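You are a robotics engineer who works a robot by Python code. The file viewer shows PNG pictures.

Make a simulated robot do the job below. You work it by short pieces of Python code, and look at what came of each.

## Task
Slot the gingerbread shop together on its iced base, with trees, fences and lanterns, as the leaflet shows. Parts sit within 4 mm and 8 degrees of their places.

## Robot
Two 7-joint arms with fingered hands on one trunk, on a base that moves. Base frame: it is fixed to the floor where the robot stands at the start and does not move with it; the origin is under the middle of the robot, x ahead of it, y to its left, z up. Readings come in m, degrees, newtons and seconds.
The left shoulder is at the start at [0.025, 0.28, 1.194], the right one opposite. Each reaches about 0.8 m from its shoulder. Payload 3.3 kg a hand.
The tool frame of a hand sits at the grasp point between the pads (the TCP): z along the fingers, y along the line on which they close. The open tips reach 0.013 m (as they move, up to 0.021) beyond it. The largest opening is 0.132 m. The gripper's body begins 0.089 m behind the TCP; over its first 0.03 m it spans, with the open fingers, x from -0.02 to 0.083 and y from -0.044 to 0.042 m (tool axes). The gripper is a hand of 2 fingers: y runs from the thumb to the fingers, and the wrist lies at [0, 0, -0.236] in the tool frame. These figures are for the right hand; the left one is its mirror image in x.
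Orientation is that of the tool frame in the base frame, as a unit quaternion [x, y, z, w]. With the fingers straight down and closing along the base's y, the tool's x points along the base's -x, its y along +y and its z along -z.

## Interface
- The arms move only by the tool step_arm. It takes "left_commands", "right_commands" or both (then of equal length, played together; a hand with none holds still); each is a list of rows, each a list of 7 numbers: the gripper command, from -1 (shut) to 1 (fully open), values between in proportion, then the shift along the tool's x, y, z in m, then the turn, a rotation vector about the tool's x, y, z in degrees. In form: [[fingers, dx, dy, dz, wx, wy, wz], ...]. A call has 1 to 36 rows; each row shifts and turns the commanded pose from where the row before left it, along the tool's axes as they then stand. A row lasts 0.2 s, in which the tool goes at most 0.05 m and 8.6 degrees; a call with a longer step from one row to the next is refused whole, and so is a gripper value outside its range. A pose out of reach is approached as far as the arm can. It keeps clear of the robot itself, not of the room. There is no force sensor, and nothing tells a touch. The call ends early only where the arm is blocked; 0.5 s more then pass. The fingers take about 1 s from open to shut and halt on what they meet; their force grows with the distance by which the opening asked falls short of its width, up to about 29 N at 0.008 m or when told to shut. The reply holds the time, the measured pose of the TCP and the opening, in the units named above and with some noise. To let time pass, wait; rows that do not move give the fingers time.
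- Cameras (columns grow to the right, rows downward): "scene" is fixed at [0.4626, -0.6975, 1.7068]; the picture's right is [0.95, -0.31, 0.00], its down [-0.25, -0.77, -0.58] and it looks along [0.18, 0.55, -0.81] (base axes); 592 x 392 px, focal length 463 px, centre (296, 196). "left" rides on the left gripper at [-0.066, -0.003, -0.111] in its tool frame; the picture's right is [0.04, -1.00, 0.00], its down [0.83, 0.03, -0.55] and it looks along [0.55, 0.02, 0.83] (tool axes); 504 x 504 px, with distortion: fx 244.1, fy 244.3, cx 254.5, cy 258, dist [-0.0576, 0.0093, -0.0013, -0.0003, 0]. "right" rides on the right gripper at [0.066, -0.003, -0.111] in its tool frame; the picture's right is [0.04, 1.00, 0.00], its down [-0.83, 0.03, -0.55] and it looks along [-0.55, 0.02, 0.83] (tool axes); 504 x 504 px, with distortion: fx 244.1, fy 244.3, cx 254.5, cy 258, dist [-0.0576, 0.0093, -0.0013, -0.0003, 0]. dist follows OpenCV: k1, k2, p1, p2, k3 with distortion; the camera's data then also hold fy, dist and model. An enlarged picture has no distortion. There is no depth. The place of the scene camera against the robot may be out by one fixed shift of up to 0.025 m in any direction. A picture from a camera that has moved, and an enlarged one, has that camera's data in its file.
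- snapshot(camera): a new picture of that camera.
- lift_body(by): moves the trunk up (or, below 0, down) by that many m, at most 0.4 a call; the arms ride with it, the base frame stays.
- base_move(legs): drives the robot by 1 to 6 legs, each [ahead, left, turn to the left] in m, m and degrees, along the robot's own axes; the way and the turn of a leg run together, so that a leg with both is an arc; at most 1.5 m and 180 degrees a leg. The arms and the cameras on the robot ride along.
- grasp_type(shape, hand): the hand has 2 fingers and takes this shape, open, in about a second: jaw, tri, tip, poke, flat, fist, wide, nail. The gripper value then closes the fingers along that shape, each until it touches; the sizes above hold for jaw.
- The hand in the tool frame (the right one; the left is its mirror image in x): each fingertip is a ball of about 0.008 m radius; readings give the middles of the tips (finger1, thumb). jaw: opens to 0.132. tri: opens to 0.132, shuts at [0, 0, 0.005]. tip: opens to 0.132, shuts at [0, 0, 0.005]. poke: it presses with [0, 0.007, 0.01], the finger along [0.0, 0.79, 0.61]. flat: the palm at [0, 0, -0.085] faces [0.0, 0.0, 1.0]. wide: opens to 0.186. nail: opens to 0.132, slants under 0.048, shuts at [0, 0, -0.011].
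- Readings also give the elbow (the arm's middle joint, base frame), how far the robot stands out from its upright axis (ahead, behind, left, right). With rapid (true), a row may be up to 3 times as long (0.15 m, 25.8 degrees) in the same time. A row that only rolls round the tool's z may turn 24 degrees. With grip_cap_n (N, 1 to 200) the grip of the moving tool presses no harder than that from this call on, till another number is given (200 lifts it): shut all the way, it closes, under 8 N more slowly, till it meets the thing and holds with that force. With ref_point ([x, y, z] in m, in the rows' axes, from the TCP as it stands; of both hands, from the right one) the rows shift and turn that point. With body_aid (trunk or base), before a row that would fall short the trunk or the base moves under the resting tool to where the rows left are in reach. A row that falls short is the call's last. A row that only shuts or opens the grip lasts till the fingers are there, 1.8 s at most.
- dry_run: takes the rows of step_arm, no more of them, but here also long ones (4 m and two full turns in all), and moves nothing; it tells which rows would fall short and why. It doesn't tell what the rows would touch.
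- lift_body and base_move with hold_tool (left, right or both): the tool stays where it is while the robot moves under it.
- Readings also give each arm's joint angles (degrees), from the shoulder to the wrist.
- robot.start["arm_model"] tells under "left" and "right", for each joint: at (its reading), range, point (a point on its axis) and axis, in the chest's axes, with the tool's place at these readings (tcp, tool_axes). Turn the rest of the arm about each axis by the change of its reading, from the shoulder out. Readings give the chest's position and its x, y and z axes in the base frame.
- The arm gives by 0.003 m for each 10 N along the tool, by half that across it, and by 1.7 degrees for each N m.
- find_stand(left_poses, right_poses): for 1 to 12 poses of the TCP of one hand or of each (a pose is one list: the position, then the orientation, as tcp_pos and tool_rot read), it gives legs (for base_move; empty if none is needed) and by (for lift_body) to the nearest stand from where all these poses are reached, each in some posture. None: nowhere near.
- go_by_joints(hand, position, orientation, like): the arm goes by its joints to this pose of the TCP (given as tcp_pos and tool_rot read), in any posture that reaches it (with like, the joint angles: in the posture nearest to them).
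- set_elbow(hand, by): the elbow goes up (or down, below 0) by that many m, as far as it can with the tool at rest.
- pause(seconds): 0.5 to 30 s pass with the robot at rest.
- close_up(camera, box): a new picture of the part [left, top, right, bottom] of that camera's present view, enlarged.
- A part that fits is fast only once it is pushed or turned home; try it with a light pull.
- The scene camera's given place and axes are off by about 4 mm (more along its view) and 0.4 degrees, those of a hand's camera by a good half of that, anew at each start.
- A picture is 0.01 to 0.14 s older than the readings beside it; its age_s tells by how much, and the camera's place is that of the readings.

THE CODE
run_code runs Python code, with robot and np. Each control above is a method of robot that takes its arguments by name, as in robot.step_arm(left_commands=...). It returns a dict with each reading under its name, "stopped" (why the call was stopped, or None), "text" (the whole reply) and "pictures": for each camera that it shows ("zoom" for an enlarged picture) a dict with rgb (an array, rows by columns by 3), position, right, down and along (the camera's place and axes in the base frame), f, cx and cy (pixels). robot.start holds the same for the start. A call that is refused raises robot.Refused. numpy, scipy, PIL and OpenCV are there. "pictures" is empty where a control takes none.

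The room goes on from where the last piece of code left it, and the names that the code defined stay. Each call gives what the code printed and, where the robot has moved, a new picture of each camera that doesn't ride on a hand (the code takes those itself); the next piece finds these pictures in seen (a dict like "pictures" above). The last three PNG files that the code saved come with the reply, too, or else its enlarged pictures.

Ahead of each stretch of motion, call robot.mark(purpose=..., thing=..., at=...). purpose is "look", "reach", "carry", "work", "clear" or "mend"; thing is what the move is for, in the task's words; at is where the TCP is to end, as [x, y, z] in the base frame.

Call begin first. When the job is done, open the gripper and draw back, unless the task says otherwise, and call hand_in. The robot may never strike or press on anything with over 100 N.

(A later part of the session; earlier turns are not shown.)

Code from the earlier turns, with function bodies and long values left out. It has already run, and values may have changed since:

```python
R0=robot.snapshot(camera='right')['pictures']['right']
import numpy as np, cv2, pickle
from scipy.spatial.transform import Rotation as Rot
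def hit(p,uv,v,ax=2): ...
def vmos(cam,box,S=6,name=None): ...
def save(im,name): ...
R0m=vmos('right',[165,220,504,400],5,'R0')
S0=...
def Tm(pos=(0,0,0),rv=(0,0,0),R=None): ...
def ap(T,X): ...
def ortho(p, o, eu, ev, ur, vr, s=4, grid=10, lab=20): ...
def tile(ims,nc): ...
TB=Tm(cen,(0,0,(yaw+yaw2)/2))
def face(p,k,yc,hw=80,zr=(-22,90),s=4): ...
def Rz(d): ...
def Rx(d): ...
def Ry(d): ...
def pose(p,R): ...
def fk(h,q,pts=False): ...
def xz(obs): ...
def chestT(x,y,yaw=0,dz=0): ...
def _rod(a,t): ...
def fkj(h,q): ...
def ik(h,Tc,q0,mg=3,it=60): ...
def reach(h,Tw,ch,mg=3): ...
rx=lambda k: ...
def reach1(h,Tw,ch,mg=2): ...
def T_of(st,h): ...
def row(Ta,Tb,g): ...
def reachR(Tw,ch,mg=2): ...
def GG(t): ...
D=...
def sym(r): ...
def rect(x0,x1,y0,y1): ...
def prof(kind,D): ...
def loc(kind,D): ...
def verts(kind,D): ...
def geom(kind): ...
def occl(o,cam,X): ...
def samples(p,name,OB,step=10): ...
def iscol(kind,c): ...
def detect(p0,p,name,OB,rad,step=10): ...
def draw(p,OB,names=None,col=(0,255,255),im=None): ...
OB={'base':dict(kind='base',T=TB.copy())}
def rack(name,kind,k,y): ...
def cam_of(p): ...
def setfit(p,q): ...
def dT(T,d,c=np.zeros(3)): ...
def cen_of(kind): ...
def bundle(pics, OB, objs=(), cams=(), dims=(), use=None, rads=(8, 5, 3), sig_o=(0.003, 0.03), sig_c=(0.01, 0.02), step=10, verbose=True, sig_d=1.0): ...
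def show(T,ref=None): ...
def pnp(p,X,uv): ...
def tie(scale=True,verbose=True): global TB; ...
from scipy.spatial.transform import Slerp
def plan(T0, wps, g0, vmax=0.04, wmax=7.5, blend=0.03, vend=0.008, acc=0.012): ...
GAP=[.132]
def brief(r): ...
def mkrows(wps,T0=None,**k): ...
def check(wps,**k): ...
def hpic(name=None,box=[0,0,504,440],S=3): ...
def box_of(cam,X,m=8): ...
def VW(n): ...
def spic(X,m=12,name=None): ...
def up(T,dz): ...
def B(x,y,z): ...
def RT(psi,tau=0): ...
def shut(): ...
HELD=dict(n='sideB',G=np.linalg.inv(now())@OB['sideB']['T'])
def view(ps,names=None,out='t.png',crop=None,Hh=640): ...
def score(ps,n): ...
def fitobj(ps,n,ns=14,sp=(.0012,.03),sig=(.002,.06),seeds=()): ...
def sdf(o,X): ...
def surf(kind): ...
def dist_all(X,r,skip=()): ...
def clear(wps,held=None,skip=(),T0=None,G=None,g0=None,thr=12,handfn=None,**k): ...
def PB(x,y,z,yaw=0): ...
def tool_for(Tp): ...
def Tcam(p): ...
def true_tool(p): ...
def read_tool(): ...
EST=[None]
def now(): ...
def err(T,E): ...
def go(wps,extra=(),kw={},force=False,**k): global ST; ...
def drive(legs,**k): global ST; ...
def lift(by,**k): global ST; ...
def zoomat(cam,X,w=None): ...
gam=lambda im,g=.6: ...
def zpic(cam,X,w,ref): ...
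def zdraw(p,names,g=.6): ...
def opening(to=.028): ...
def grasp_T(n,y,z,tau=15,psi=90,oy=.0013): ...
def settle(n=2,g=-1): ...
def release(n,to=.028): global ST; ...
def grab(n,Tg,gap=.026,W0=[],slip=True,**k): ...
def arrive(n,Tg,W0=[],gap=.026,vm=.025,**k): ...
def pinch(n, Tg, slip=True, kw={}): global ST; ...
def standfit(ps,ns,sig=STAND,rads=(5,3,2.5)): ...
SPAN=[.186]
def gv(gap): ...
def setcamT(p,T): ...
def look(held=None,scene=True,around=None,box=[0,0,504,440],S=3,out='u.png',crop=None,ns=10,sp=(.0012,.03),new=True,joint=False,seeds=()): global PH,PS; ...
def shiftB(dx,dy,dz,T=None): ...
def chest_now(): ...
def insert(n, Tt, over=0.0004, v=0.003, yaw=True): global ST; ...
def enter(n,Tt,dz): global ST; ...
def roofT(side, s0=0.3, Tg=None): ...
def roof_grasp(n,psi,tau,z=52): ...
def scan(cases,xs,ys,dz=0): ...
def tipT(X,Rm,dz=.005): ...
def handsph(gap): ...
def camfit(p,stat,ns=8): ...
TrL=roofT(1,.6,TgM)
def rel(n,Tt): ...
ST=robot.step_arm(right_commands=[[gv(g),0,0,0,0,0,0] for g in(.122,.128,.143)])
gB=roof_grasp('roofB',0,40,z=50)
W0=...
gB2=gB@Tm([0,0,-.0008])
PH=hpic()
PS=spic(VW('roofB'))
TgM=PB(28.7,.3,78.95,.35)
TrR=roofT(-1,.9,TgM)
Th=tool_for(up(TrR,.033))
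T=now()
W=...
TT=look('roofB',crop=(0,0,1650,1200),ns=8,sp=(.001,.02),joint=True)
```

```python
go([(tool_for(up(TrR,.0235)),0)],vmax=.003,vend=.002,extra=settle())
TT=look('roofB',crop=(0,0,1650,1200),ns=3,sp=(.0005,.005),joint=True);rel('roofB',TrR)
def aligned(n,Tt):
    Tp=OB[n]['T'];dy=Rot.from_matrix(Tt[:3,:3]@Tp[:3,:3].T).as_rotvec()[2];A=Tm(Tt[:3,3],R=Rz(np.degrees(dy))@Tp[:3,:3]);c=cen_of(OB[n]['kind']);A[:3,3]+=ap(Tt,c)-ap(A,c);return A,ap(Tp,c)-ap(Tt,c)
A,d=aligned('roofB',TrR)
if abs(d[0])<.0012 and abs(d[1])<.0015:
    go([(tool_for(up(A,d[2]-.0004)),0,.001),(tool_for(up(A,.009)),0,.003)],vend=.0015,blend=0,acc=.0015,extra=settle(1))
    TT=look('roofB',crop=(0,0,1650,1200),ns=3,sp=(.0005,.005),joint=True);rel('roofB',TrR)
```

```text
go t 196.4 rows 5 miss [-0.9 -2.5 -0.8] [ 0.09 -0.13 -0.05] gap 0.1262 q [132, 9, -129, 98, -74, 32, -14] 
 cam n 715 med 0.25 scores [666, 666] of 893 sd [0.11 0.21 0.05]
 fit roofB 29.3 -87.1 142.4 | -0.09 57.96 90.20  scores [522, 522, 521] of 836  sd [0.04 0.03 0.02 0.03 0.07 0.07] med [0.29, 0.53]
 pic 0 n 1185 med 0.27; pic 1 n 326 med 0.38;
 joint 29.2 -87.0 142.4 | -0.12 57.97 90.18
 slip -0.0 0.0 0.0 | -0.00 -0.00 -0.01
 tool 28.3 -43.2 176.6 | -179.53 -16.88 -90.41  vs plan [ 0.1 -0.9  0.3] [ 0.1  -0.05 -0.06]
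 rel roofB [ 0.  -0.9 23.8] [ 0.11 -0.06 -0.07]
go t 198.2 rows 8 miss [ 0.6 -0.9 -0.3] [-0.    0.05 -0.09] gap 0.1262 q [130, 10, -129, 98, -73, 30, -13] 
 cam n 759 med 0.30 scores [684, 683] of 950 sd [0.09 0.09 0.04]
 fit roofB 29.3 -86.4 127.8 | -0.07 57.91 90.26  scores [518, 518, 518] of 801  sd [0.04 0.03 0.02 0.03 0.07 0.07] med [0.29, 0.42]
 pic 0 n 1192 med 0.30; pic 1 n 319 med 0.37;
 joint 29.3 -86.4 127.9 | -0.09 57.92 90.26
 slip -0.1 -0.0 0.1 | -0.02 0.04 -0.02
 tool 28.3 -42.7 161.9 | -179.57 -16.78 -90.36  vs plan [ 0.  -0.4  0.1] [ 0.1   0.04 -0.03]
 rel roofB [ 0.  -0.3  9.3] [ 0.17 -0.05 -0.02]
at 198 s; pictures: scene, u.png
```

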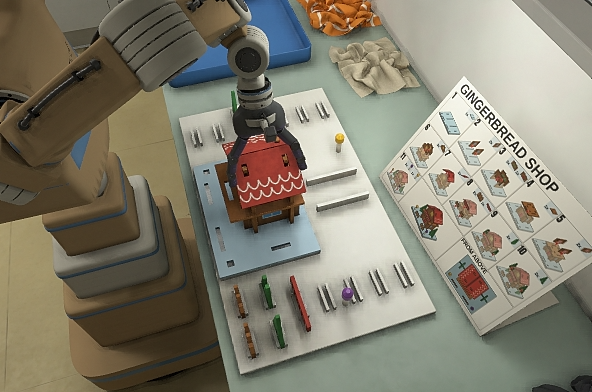

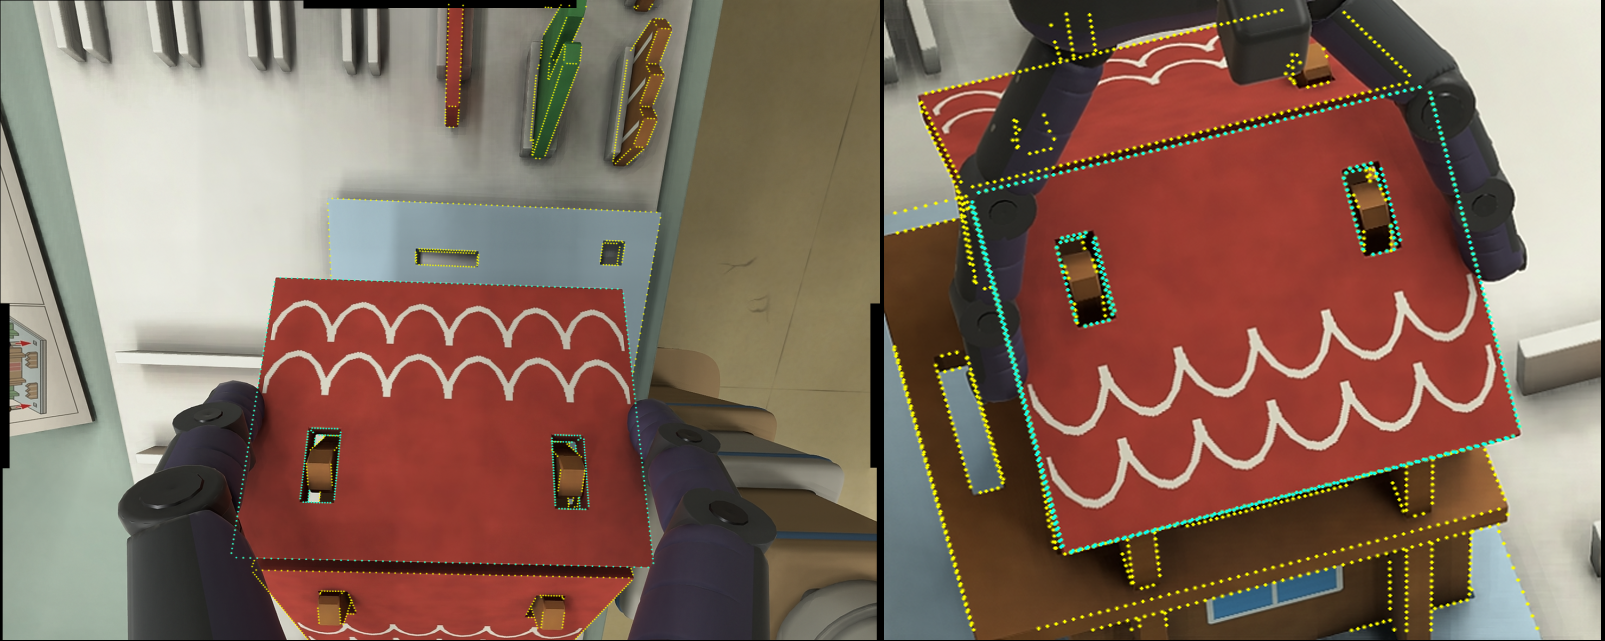

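```python
go([(shiftB(0,.1,-9.8),0)],vmax=.003,vend=.0015,acc=.0015,extra=settle(1))
TT=look('roofB',crop=(0,0,1650,1200),ns=2,sp=(.0005,.005),joint=True,out='v.png');rel('roofB',TrR)
OB['roofB'].pop('piv',None)
def end_grasp(n,z,psi,tau,y=0):
    Rm=RT(psi,tau);return Tm(ap(OB[n]['T'],[0,y/1000,z/1000])-Rm[:,2]*.005,R=Rm)
for n,tau in(('fenB',0),('fenA',0)):
    g=end_grasp(n,23,0,tau);clear([(g,.064)],T0=up(g,.05),g0=.064)
for s in(1,-1):
  for tau in(0,8):
    g=end_grasp('fenB',23,0,tau);Tt=PB(D['fx'],s*D['fy'],-7.2);G_=np.linalg.inv(g)@OB['fenB']['T'];Tq=Tt@np.linalg.inv(G_)
    print(s,tau,end='');clear([(Tq,.07)],T0=up(Tq,.05),g0=.06,thr=20)
```

```text
go t 199.3 rows 5 miss [ 1.1 -1.1  1. ] [-0.11 -0.04  0.02] gap 0.1262 q [128, 10, -129, 98, -72, 29, -12] 
 cam n 839 med 0.35 scores [718, 718] of 1069 sd [0.08 0.07 0.04]
 fit roofB 29.6 -86.5 118.8 | 0.03 58.17 90.36  scores [465, 464] of 729  sd [0.05 0.03 0.03 0.03 0.08 0.07] med [0.34, 0.3]
 pic 0 n 1228 med 0.35; pic 1 n 294 med 0.30;
 joint 29.6 -86.5 118.8 | 0.02 58.17 90.35
 slip -0.2 0.0 -0.0 | 0.02 0.20 0.12
 tool 28.6 -42.7 152.7 | -179.51 -16.84 -90.41  vs plan [ 0.3 -0.1  0.6] [-0.06 -0.06 -0.03]
 rel roofB [ 0.4 -0.3  0.1] [-0.09  0.01 -0.01]
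 clear(3 rows): hand-fenA -1.6@3, hand-fenB 2.2@3
 clear(3 rows): hand-fenA 2.2@3, hand-fenB -1.7@3
1 0 clear(3 rows): hand-floor 12.8@3, hand-roofA 2.5@3, hand-upA 14.0@3, hand-base 7.3@3
1 8 clear(3 rows): hand-floor 17.7@1, hand-base 7.3@3, hand-roofA 18.5@3
-1 0 clear(3 rows): hand-floor 12.9@3, hand-roofB 3.0@3, hand-upB 14.3@3, hand-base 7.3@3
-1 8 clear(3 rows): hand-floor 17.8@1, hand-base 7.3@3, hand-roofB 18.1@3
at 199 s; pictures: scene, v.png
```

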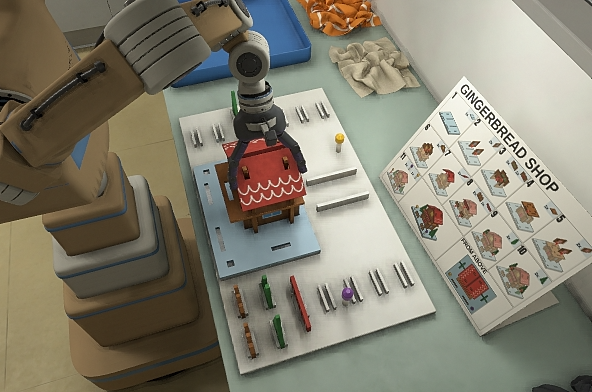

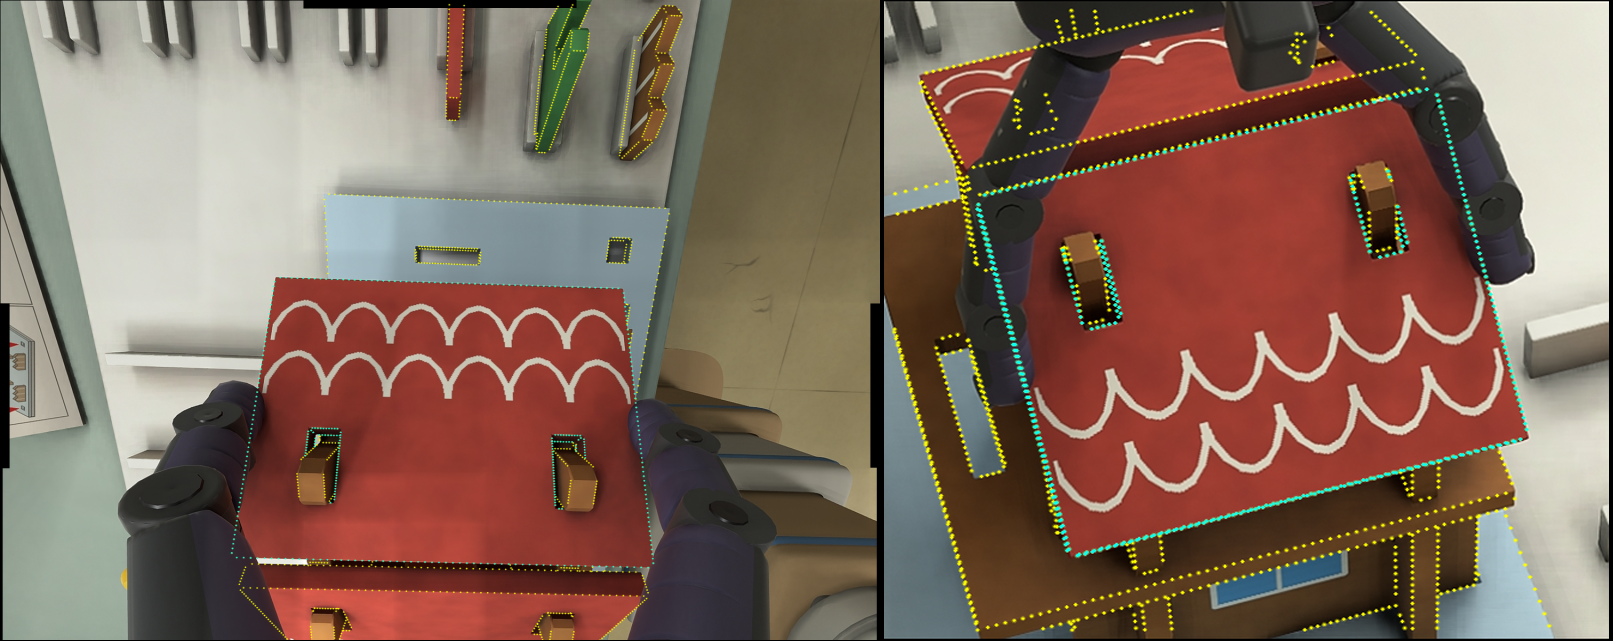

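```python
robot.mark(purpose='clear',thing='second roof panel',at=shiftB(0,0,52)[:3,3].round(3).tolist())
ST=robot.step_arm(right_commands=[[gv(g),0,0,0,0,0,0] for g in(.122,.128,.143)]);GAP[0]=.143
def pinch_T(n,y,z,psi,tau,oy=.0012):
    Rm=RT(psi,tau);return Tm(ap(OB[n]['T'],[0,y/1000,z/1000])-Rm[:,2]*.004,R=Rm)@Tm([0,-oy,0])
TfR=PB(D['fx'],-D['fy'],-7.2);TfL=PB(D['fx'],D['fy'],-7.2)
ch=chest_now()
for tau in(30,36,42,48):
    g=pinch_T('fenB',0,23,90,tau);G_=np.linalg.inv(g)@OB['fenB']['T'];Tq=TfR@np.linalg.inv(G_)
    print(tau,[round(reachR(T_,ch)[1]*1000,1) for T_ in(g,up(g,.05),Tq)])
    clear([(g,.022)],T0=g@Tm([0,0,-.06]),g0=.022,skip=('fenB',),thr=15);clear([(Tq,.022)],T0=Tq@Tm([0,0,-.05]),g0=.022,thr=20);clear([(Tq,.004)],T0=up(Tq,.018),g0=.004,thr=20)
```

```text
30 [np.float64(0.1), np.float64(0.0), np.float64(0.1)]
 clear(4 rows): hand-ttopR 1.0@4, hand-tray 13.2@4
 clear(3 rows): hand-roofB 17.1@1, hand-floor 1.6@3, hand-base 6.4@3, hand-sideA 18.0@3, hand-door 19.1@3
 clear(2 rows): hand-roofB 16.2@1, hand-floor -4.8@1, hand-base 6.4@2
36 [np.float64(0.0), np.float64(0.1), np.float64(0.0)]
 clear(4 rows): hand-ttopR 2.7@4, hand-tray 13.3@4
 clear(3 rows): hand-floor 7.1@3, hand-base 6.5@3, hand-sideA 19.7@3
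 clear(2 rows): hand-floor -1.0@1, hand-base 6.5@2
42 [np.float64(0.0), np.float64(0.1), np.float64(0.0)]
 clear(4 rows): hand-ttopR 4.2@4, hand-tray 13.4@4
 clear(3 rows): hand-floor 12.4@3, hand-base 6.6@3, hand-fenA 12.7@3
 clear(2 rows): hand-floor 2.9@1, hand-base 6.6@2, hand-fenA 12.7@2
48 [np.float64(0.1), np.float64(0.8), np.float64(0.1)]
 clear(4 rows): hand-ttopR 5.2@4, hand-tray 13.4@4
 clear(3 rows): hand-fenA 1.7@3, hand-floor 17.7@3, hand-base 6.6@3
 clear(2 rows): hand-fenA 1.7@2, hand-floor 6.9@1, hand-base 6.6@2
at 205 s; pictures: scene
```

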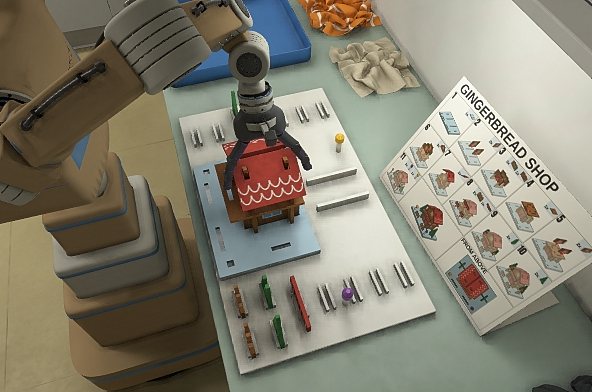

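```python
for tau,yy in((34,-16),(38,-16)):
    g=pinch_T('fenB',yy,22,90,tau);G_=np.linalg.inv(g)@OB['fenB']['T'];Tq=TfR@np.linalg.inv(G_)
    print(tau,[round(reachR(T_,ch)[1]*1000,1) for T_ in(g,up(g,.05),Tq)])
    clear([(g,.022)],T0=g@Tm([0,0,-.06]),g0=.022,skip=('fenB',),thr=15);clear([(Tq,.022)],T0=Tq@Tm([0,0,-.05]),g0=.022,thr=20);clear([(Tq,.004)],T0=up(Tq,.018),g0=.004,thr=20)
Tg=pinch_T('fenB',-16,22,90,36)
W=[(shiftB(0,0,48),.144),(Tm(B(0,-140,195),R=RT(90,5)),.135)];clear(W)
robot.mark(purpose='reach',thing='fence',at=Tg[:3,3].round(3).tolist())
go(W)
ST=robot.grasp_type(shape='jaw',hand='right');SPAN[0]=.132;GAP[0]=.132
TT=look(None,around=['roofA','roofB','floor'],crop=(0,0,1650,1200));standfit([PH,PS],['roofA','roofB'],sig=(.0005,.001,.001,.003,.003,.003));rel('roofA',TrL);rel('roofB',TrR)
W0=[(Tm(B(-80,-320,110),R=RT(90,30)),.03),(Tg@Tm([0,0,-.05]),.022)]
clear(W0+[(Tg,.022)],skip=('fenB',));check(W0+[(Tg,.022),(up(Tg,.05),.01)])
```

```text
34 [np.float64(0.1), np.float64(0.0), np.float64(0.0)]
 clear(4 rows): hand-ttopR 10.7@4, hand-tray 12.3@4
 clear(3 rows): hand-base 5.5@3, hand-floor 19.3@3
 clear(2 rows): hand-floor 11.5@1, hand-base 5.5@2
38 [np.float64(0.0), np.float64(0.1), np.float64(0.0)]
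 clear(4 rows): hand-ttopR 11.5@4, hand-tray 12.3@4
 clear(3 rows): hand-base 5.5@3, hand-fenA 17.9@3
 clear(2 rows): hand-floor 13.7@1, hand-base 5.5@2, hand-fenA 17.9@2
 clear(7 rows): hand-roofB 8.1@1
go t 207.4 rows 7 miss [-0.9  0.1 -0. ] [-0.27  0.18  0.29] gap 0.132 q [142, 44, -135, 107, -70, 34, -34] 
 cam n 1341 med 0.33 scores [1223, 1223] of 1626 sd [0.11 0.14 0.08]
 tool 0.0 -138.7 194.5 | 179.79 4.78 -89.69  vs plan [ 0.   1.3 -0.5] [-0.22  0.21  0.33]
  roofA 27.8 86.7 118.8 | -0.12 58.03 -89.67 [(64, 0.12), (105, 0.18)]
  roofB 29.5 -86.7 118.7 | 0.00 58.09 90.35 [(334, 0.14), (199, 0.36)]
 rel roofA [-0.2  0.3  0. ] [-0.05  0.07  0.04]
 rel roofB [ 0.3 -0.5 -0. ] [-0.01  0.   -0.  ]
 clear(11 rows): hand-ttopR 11.1@11
12 rows: every row is in reach
at 208 s; pictures: scene, u.png
```

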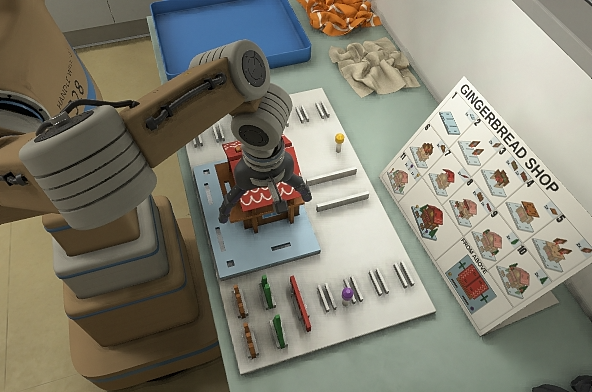

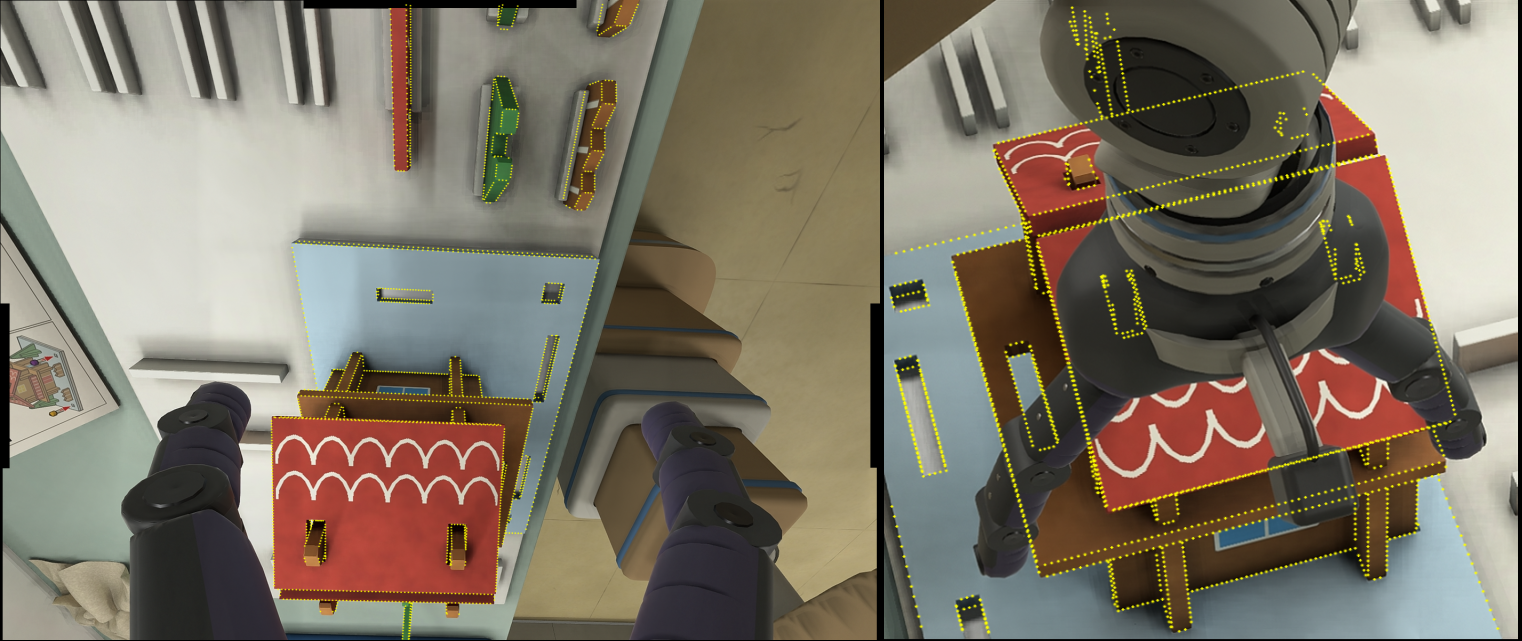

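```python
R0['fit']=R0m['fit'];c0=dict(R0);c0.update(R0m['fit'])
for u in((72,262),(68,300),(64,335),(30,255)):print([(ap(np.linalg.inv(TB),hit(c0,u,z))*1000).round(0).tolist() for z in(.805,.85)])
Tg=pinch_T('fenB',-16,23,90,36)
print(show(Tg@Tm([.074,0,-.12])),show(Tg@Tm([0,0,-.05])@Tm([.074,0,-.12])))
```

```text
[[-37.0, -538.0, -25.0], [-70.0, -498.0, 20.0]]
[[63.0, -585.0, -25.0], [18.0, -539.0, 20.0]]
[[182.0, -643.0, -25.0], [122.0, -589.0, 20.0]]
[[-49.0, -616.0, -25.0], [-80.0, -566.0, 20.0]]
-80.7 -438.4 62.4 | 180.00 36.00 -90.00 -80.7 -467.8 102.9 | 180.00 36.00 -90.00
at 208 s; pictures: none, as the robot has not moved
```

```python
W0=[(Tm(B(-80,-320,110),R=RT(90,30)),.03),(Tg@Tm([0,0,-.05]),.024)]
arrive('fenB',Tg,W0,gap=.022,vm=.015)
TT=look(None,around=['fenB','fenA'])
```

```text
clear(13 rows): hand-ttopR 11.2@13
go t 212.0 rows 14 miss [ 0.5  0.  -1.7] [ 0.19 -0.13 -0.17] gap 0.0207 q [94, 72, -127, 60, -67, 53, -102] 
 cam n 980 med 0.52 scores [778, 775] of 1763 sd [0.07 0.07 0.08]
 tool -80.1 -307.3 7.8 | -179.66 36.19 -90.05  vs plan [ 0.6  0.7 -1.1] [ 0.19 -0.28 -0.25]
at 212 s; pictures: scene, u.png
```

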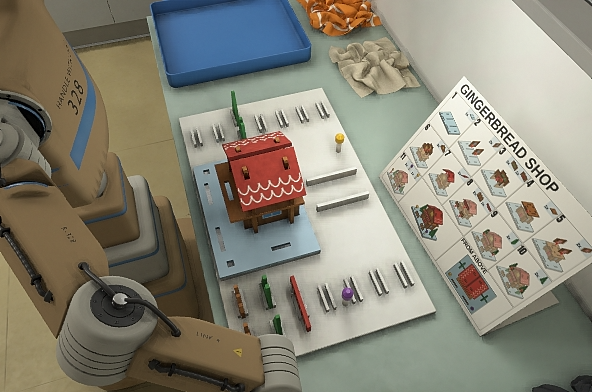

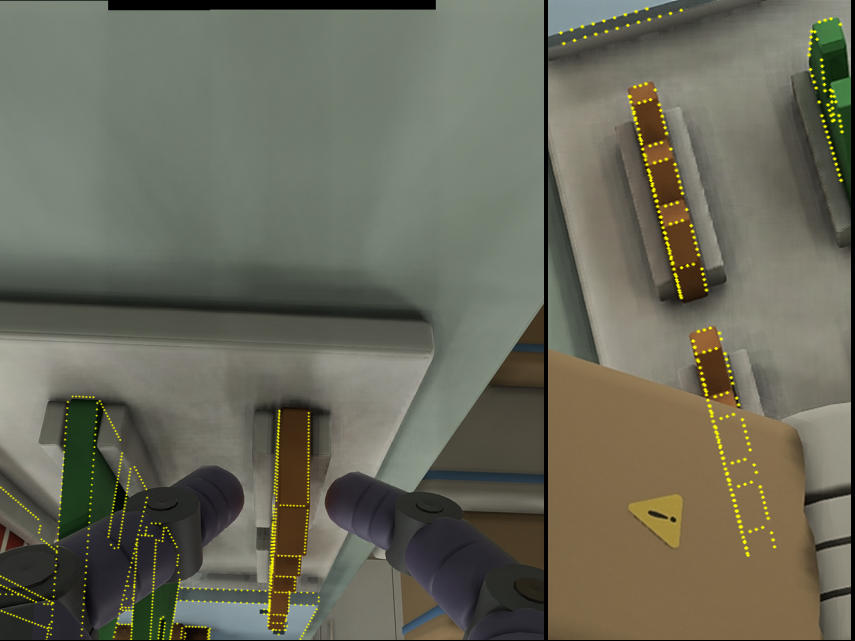

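```python
pinch('fenB',Tg,slip=False)
Th=tool_for(up(TfR,.015));T=now()
W=[(up(T,.018),0,.008),(shiftB(-4,0,62),0),(shiftB(-2,-70,36,Th),0),(shiftB(0,-15,14,Th),0),(Th,0)]
clear(W,'fenB',blend=.02);check(W,blend=.02)
```

```text
off in tool [-0.1  0.6 -1.3]
  gap 0.0094 tips [[0.0001, 0.0122, 0.0048], [0.0005, -0.009, 0.0027]]
 clear(12 rows): part-tray 2.1@1, part-base 7.9@12
12 rows: every row is in reach
at 213 s; pictures: scene
```

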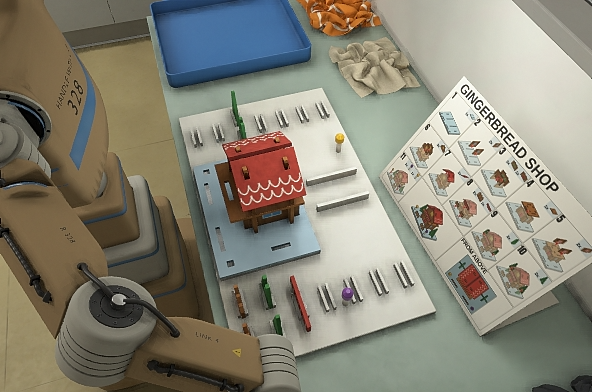

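```python
TT=look('fenB',scene=False,ns=8,sp=(.001,.02),crop=(500,500,1200,1050))
```

```text
cam n 844 med 0.40 scores [736, 736] of 1595 sd [0.1  0.08 0.12]
 fit fenB -82.1 -291.8 -16.6 | -0.73 -3.30 0.91  scores [97, 95, 95, 84, 84] of 166  sd [0.04 0.67 0.22 0.25 0.13 0.1 ] med [0.55]
 slip 0.7 -2.6 0.8 | -0.73 -3.46 0.95
 tool -81.5 -306.9 7.8 | -179.86 36.18 -90.15  vs plan [-0.8  0.4  0. ] [-0.01  0.16  0.01]
at 213 s; pictures: u.png
```

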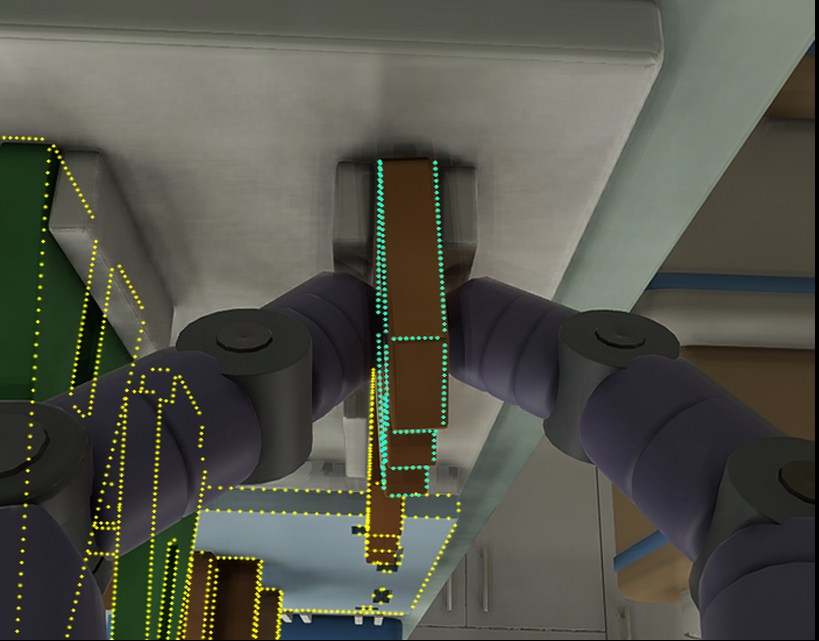

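```python
Th=tool_for(up(TfR,.015));T=now()
W=[(up(T,.018),0,.008),(shiftB(-4,0,62),0),(shiftB(-2,-70,36,Th),0),(shiftB(0,-15,14,Th),0),(Th,0)]
clear(W,'fenB',blend=.02)
robot.mark(purpose='carry',thing='fence',at=tool_for(TfR)[:3,3].round(3).tolist())
go(W,blend=.02,extra=settle(),vend=.004);print(ST['right_fingertips'])
TT=look('fenB',ns=16,sp=(.0015,.03),crop=(500,450,1200,1050));rel('fenB',TfR)
```

```text
clear(12 rows): part-tray 2.3@1, part-base 7.9@12
go t 216.8 rows 14 miss [-0.6 -1.5 -1.7] [-0.17 -0.09  0.32] gap 0.0086 q [98, 75, -119, 118, -46, 20, -45] 
[[0.0001, 0.0111, 0.0042], [0.0001, -0.0073, 0.0022]]
 cam n 898 med 0.58 scores [674, 667, 664, 664] of 1691 sd [0.06 0.03 0.08]
 fit fenB -86.3 -63.3 7.8 | -2.38 -3.50 -3.46  scores [127, 81, 80, 76, 76] of 252  sd [0.07 0.51 0.14 0.2  0.11 0.12] med [0.2]
 slip 1.7 -0.5 -0.3 | -2.29 -3.25 -3.76
 tool -86.4 -78.2 32.2 | 176.30 36.69 -93.03  vs plan [-0.3 -0.9  0.3] [-0.11 -0.24  0.29]
 rel fenB [ 0.3 -0.5 14.9] [-2.51 -3.41 -3.53]
at 217 s; pictures: scene, u.png
```

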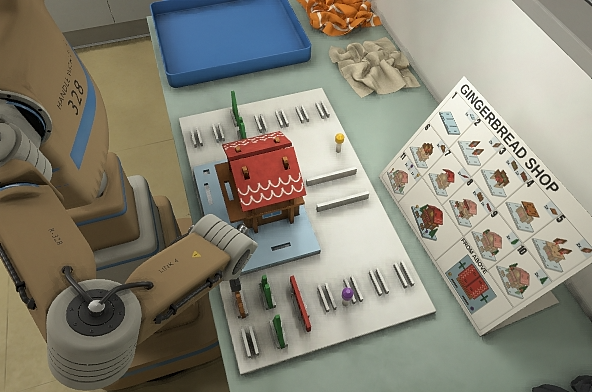

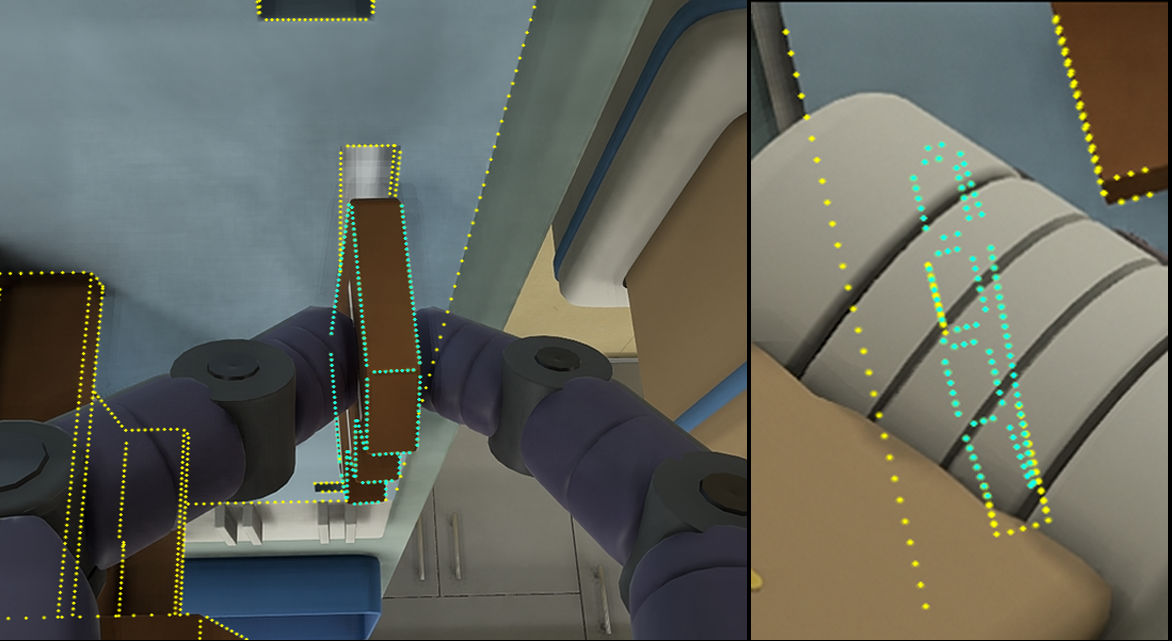

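```python
W=[(tool_for(up(TfR,.0095)),0)];clear(W,'fenB',thr=10)
go(W,vmax=.003,vend=.002,wmax=2.5,extra=settle())
TT=look('fenB',scene=False,ns=6,sp=(.001,.01),crop=(500,450,1200,1050));rel('fenB',TfR)
PZ=vmos('right',[215,170,300,290],6);PZ['fit']=PH['fit']
fitobj([PZ,PH],'fenB',4,(.0007,.005));rel('fenB',TfR);save(zdraw(PZ,['base','fenB']),'t.png')
```

```text
clear(3 rows): part-base 2.5@3
go t 218.0 rows 5 miss [-0.5 -2.9 -0.4] [ 0.25  0.09 -0.31] gap 0.0086 q [96, 71, -120, 110, -46, 28, -49] 
 cam n 969 med 0.52 scores [726, 704] of 1627 sd [0.06 0.03 0.07]
 fit fenB -87.6 -62.2 2.6 | 0.15 -0.08 -0.45  scores [128, 127, 86, 84, 84] of 166  sd [0.07 0.5  0.14 0.2  0.11 0.12] med [0.16]
 slip 0.0 0.1 -0.0 | -0.02 -0.10 -0.20
 tool -85.3 -78.2 26.3 | 171.79 39.18 -92.52  vs plan [ 0.1 -0.5  0.3] [ 0.16  0.02 -0.25]
 rel fenB [ 0.2 -0.3  9.8] [ 0.15 -0.08 -0.45]
 fit fenB -87.6 -62.0 2.5 | 0.15 -0.06 -0.53  scores [371, 371, 203, 198] of 531  sd [0.03 0.18 0.05 0.07 0.04 0.04] med [0.25, 0.23]
 rel fenB [ 0.2 -0.1  9.7] [ 0.15 -0.06 -0.53]
at 218 s; pictures: scene, u.png, t.png
```

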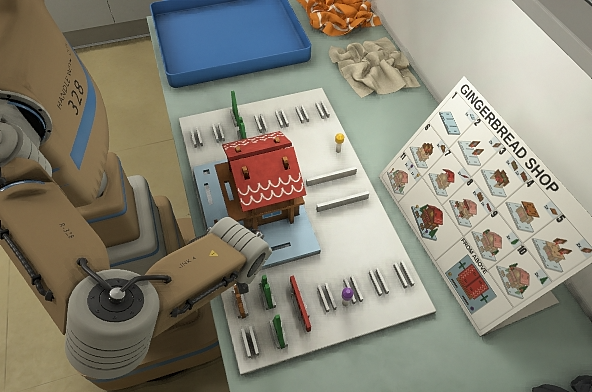

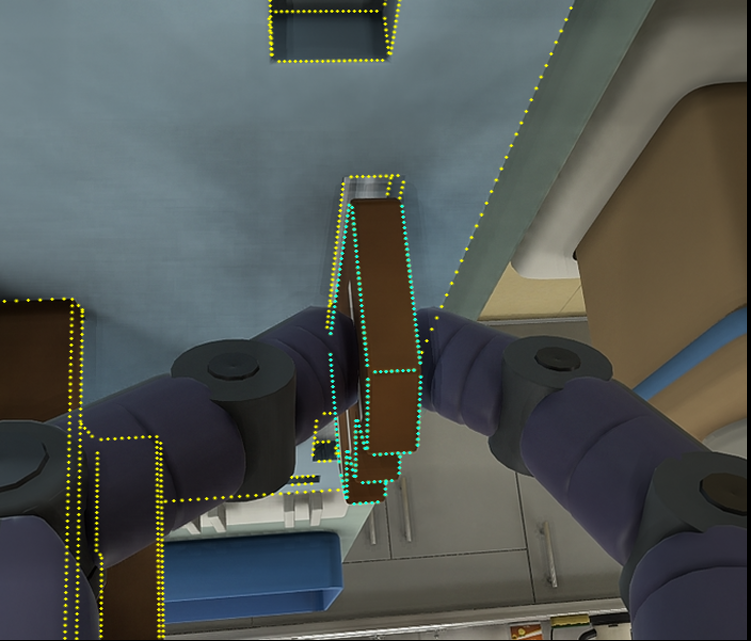

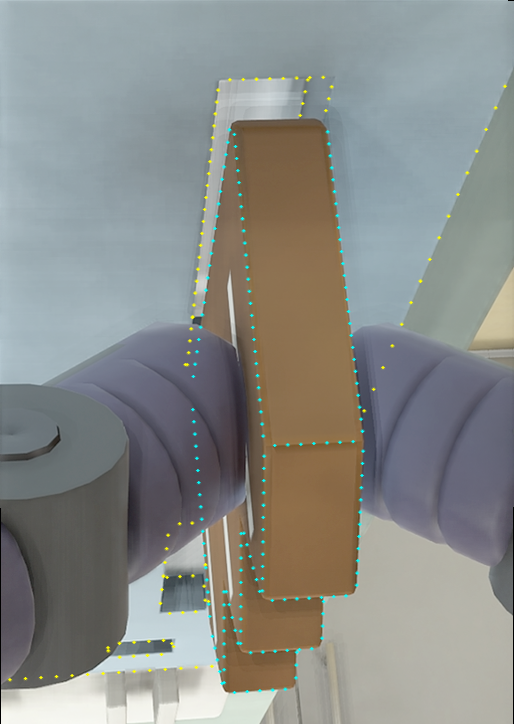

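```python
HELD['G']=np.linalg.inv(now())@OB['fenB']['T']
def place(n,Tt,rim,lk,dz=None):
    # ease into the mouth, check, then lower home
    h=(OB[n]['T'][2,3]-Tt[2,3]);enter(n,Tt,h-rim+.002)
    look(n,**lk);rel(n,Tt);h=(OB[n]['T'][2,3]-Tt[2,3])
    if h<rim-.0009:
        Tc=insert(n,Tt);look(n,**lk);rel(n,Tt);return Tc
    print('NOT ENTERED')
Tcmd=place('fenB',TfR,.0078,dict(scene=False,ns=4,sp=(.0005,.008),crop=(500,450,1200,1050)))
```

```text
enter rows 5 None
 cam n 871 med 0.50 scores [677, 645, 644, 354] of 1494 sd [0.06 0.03 0.07]
 fit fenB -86.7 -61.7 0.8 | 0.17 -1.31 -0.89  scores [129, 129, 129, 83] of 166  sd [0.08 0.5  0.14 0.2  0.12 0.13] med [0.17]
 slip 0.3 -0.2 0.4 | -0.12 -1.07 -0.31
 tool -84.8 -77.8 24.1 | 172.02 39.32 -92.42  vs plan [0.7 0.4 1.8] [ 0.13 -0.18 -0.05]
 rel fenB [0.7 0.2 8. ] [ 0.15 -1.31 -0.89]
NOT ENTERED
at 219 s; pictures: scene, u.png
```

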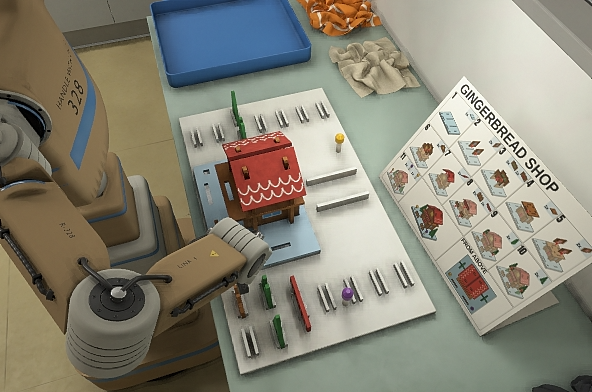

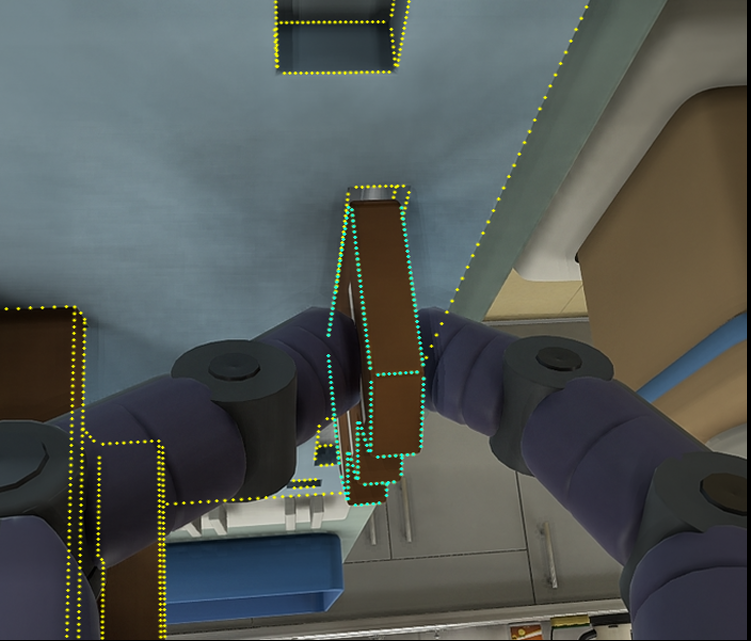

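```python
robot.mark(purpose='mend',thing='fence',at=tool_for(TfR)[:3,3].round(3).tolist())
Tp=OB['fenB']['T'];A=Tm(Tp[:3,3]+TB[:3,:3]@np.array([-1.0,-.1,2.0])/1000,R=Rz(.9)@Tp[:3,:3])
go([(tool_for(A),0)],vmax=.0015,vend=.0015,extra=settle())
lk=dict(scene=False,ns=4,sp=(.0005,.008),crop=(500,450,1200,1050))
look('fenB',**lk);rel('fenB',TfR);print(show(OB['fenB']['T'],TfR))
```

```text
go t 220.1 rows 4 miss [-0.2 -1.9 -3.7] [-0.36  0.27  0.19] gap 0.0085 q [96, 70, -120, 110, -46, 28, -50] 
 cam n 789 med 0.49 scores [597, 558, 328, 312] of 1451 sd [0.07 0.03 0.06]
 fit fenB -88.3 -62.3 -0.3 | -0.02 -0.28 0.32  scores [129, 129, 129, 129] of 167  sd [0.07 0.5  0.15 0.2  0.11 0.13] med [0.16]
 slip -0.1 -0.1 -0.3 | 0.10 0.70 0.16
 tool -85.9 -78.2 23.5 | 171.60 39.02 -91.63  vs plan [-0.4 -0.4 -2.7] [-0.29  0.33  0.15]
 rel fenB [-0.6 -0.4  6.9] [-0.02 -0.28  0.32]
-0.5 -0.4 6.9 | -0.02 -0.28 0.32
at 220 s; pictures: scene, u.png
```

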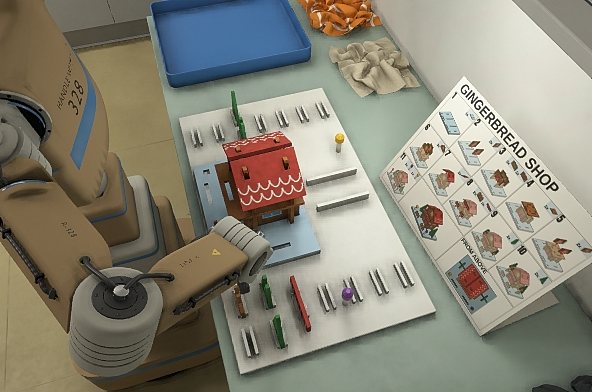

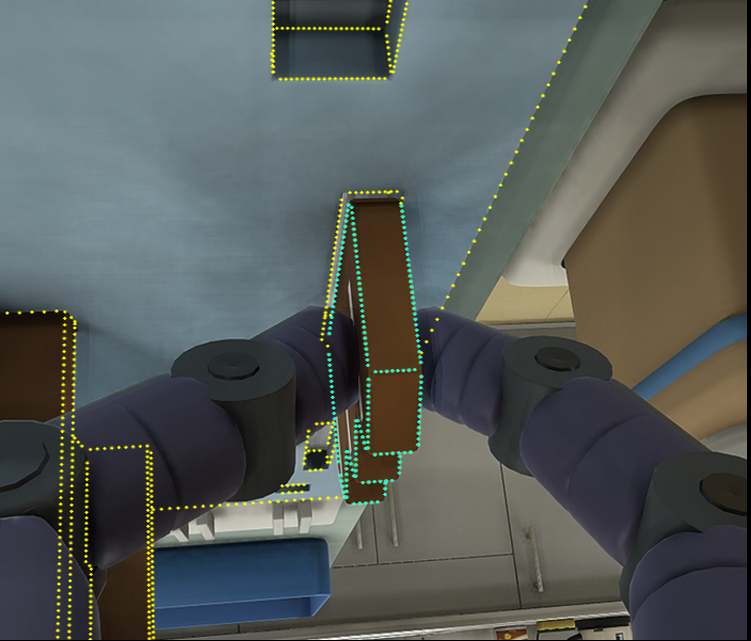

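```python
robot.mark(purpose='carry',thing='fence',at=tool_for(TfR)[:3,3].round(3).tolist())
go([(shiftB(.2,.3,-7.2),0)],vmax=.003,vend=.0015,acc=.0015,extra=settle(1));Tcmd=now().copy()
look('fenB',**lk);rel('fenB',TfR)
```

```text
go t 221.0 rows 4 miss [ 1.4 -2.2  1.2] [ 0.09 -0.01 -0.13] gap 0.0085 q [95, 70, -120, 109, -45, 28, -50] 
 cam n 729 med 0.40 scores [613, 613, 371] of 1344 sd [0.07 0.04 0.06]
 fit fenB -88.6 -62.7 -6.2 | 1.91 -0.48 0.69  scores [88, 86, 84, 71] of 154  sd [0.1  0.67 0.22 0.25 0.17 0.12] med [0.57]
 slip -0.2 0.5 -0.4 | 1.85 -0.19 0.37
 tool -86.0 -79.1 18.0 | 171.61 39.10 -91.63  vs plan [-0.2 -1.2  1.7] [ 0.08 -0.01 -0.01]
 rel fenB [-0.9 -1.4  1. ] [ 1.91 -0.48  0.69]
at 221 s; pictures: scene, u.png
```

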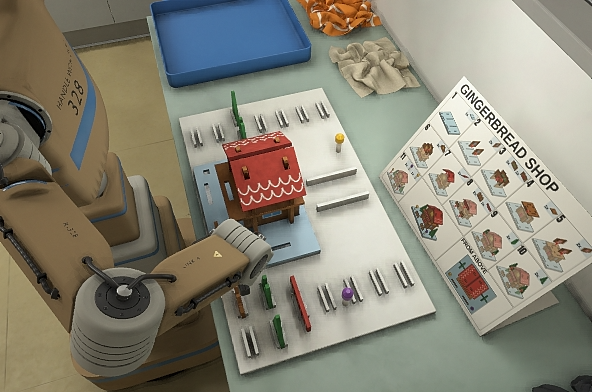

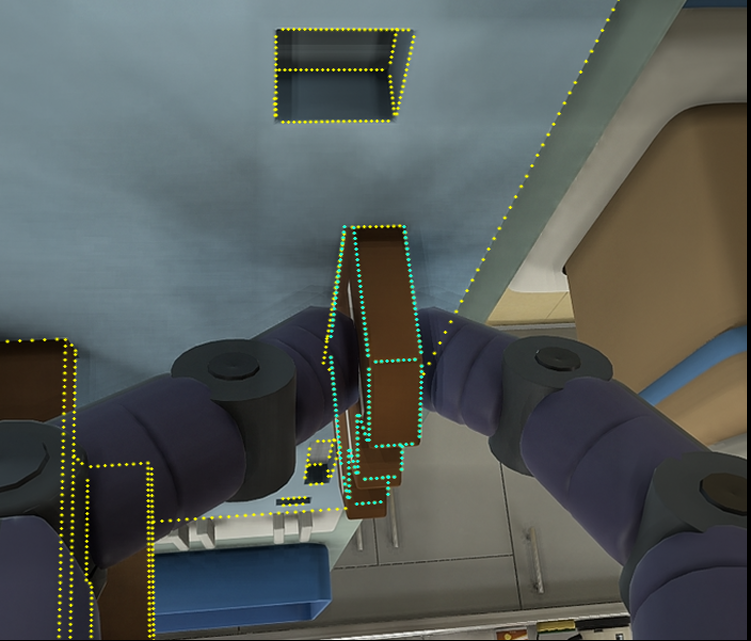

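```python
PZ=vmos('right',[215,170,300,295],6);PZ['fit']=PH['fit']
T0=OB['fenB']['T'].copy();pv=OB['fenB']['piv']
fitobj([PZ,PH],'fenB',6,(.0007,.01),seeds=[dT(T0,[0,0,0,np.radians(a),0,0],pv) for a in(2,3,4,5,6,7)]);rel('fenB',TfR);save(zdraw(PZ,['base','fenB']),'t.png')
print((ap(np.linalg.inv(TfR)@OB['fenB']['T'],np.array([[0,-30,0],[0,30,0]])/1000)*1000).round(1))
```

```text
fit fenB -88.2 -60.8 -4.1 | 5.78 -0.37 -0.23  scores [331, 331, 331, 330, 329] of 509  sd [0.03 0.19 0.07 0.07 0.05 0.04] med [0.26, 0.24]
 rel fenB [-0.5 -0.8  3. ] [ 5.78 -0.41 -0.22]
[[ -0.5 -28.7   0.1]
 [ -0.3  31.    6.1]]
at 221 s; pictures: t.png
```

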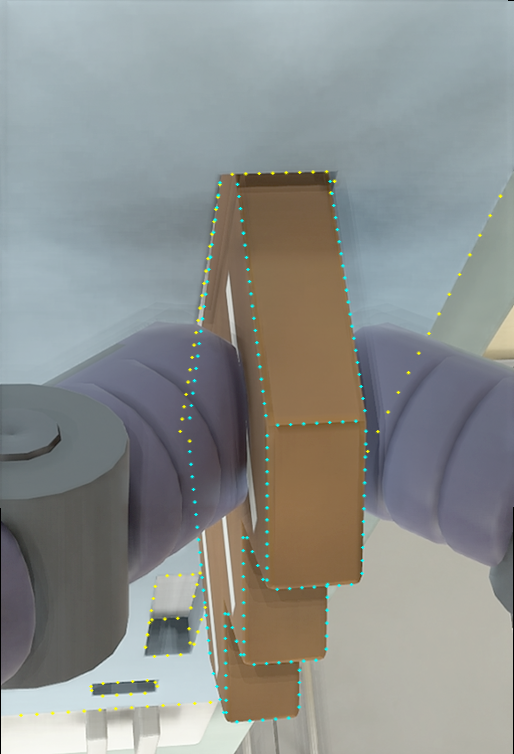

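```python
robot.mark(purpose='mend',thing='fence',at=tool_for(TfR)[:3,3].round(3).tolist())
HELD['G']=np.linalg.inv(now())@OB['fenB']['T'];Tp=OB['fenB']['T'].copy();EST[0]=Tcmd.copy()
A=shiftB(.2,-.9,.6,Tp);Bt=shiftB(-.2,-.3,-.3,TfR)
W=[(tool_for(A),0),(tool_for(Bt),0)];clear(W,'fenB',thr=10)
go(W,vmax=.003,vend=.0015,wmax=2,blend=0,extra=settle(1));Tcmd=now().copy()
PH=hpic();camfit(PH,[n for n in OB if n!='fenB']);EST[0]=true_tool(PH);print(err(now(),Tcmd))
PZ=vmos('right',[215,170,300,295],6);PZ['fit']=PH['fit'];OB['fenB']['T']=T0=now()@HELD['G']
fitobj([PZ,PH],'fenB',4,(.0007,.01),seeds=[dT(T0,[0,0,0,np.radians(a),0,0],pv) for a in(1,2,3,4,5,6)]);rel('fenB',TfR);save(zdraw(PZ,['base','fenB']),'t.png')
print((ap(np.linalg.inv(TfR)@OB['fenB']['T'],np.array([[0,-30,0],[0,30,0]])/1000)*1000).round(1))
```

```text
clear(3 rows): hand-base 2.4@3, part-base -0.9@1, part-tray 8.6@1
go t 222.2 rows 5 miss [ 0.9 -1.2  0. ] [-0.03  0.06  0.12] gap 0.0085 q [97, 67, -119, 112, -49, 23, -46] 
 cam n 652 med 0.43 scores [470, 464] of 1120 sd [0.07 0.03 0.07]
[0.8 0.1 1.1] [0.22 0.17 0.25]
 fit fenB -87.5 -62.9 -6.6 | -1.27 0.30 0.94  scores [335, 335, 334, 334, 334] of 450  sd [0.04 0.21 0.07 0.08 0.07 0.04] med [0.22, 0.23]
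 rel fenB [ 0.4 -0.6  0.6] [-1.27  0.3   0.94]
[[  0.8 -31.    1.2]
 [ -0.2  29.   -0.1]]
at 222 s; pictures: scene, t.png
```

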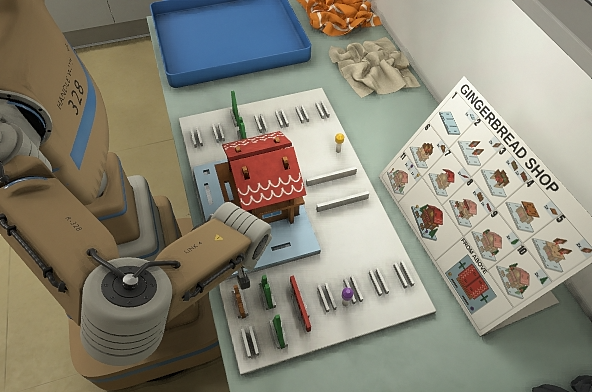

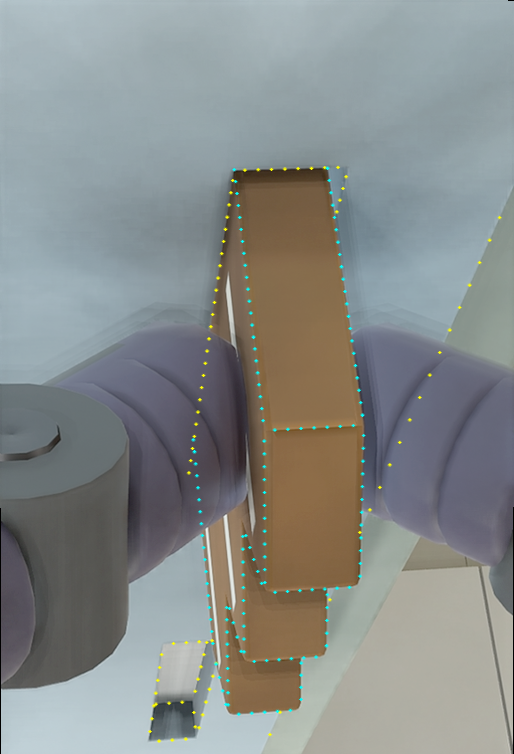

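```python
OB['fenB'].pop('piv',None);OB['fenB']['T']=shiftB(.3,-.7,0,TfR)
robot.mark(purpose='clear',thing='fence',at=shiftB(0,-40,45)[:3,3].round(3).tolist())
ST=robot.step_arm(right_commands=[[gv(.004),0,0,0,0,0,0],[gv(.008),0,0,0,0,0,0],[gv(.014),0,0,-.001,0,0,0],[gv(.021),0,0,-.002,0,0,0]]);GAP[0]=.021;EST[0]=Tcmd@Tm([0,0,-.003])
Tg=end_grasp('fenA',21,0,8)
W0=[(shiftB(-3,-45,42),.024),(Tm(B(-100,-190,90),R=RT(30,14)),.06),(up(Tg,.05),.072)]
clear(W0+[(Tg,.070)],thr=15);check(W0+[(Tg,.07),(up(Tg,.06),.06)])
```

```text
clear(18 rows): hand-base 6.8@1, hand-fenB 5.3@1, hand-fenA 5.2@18, hand-tray 12.1@18
20 rows: every row is in reach
at 224 s; pictures: scene
```

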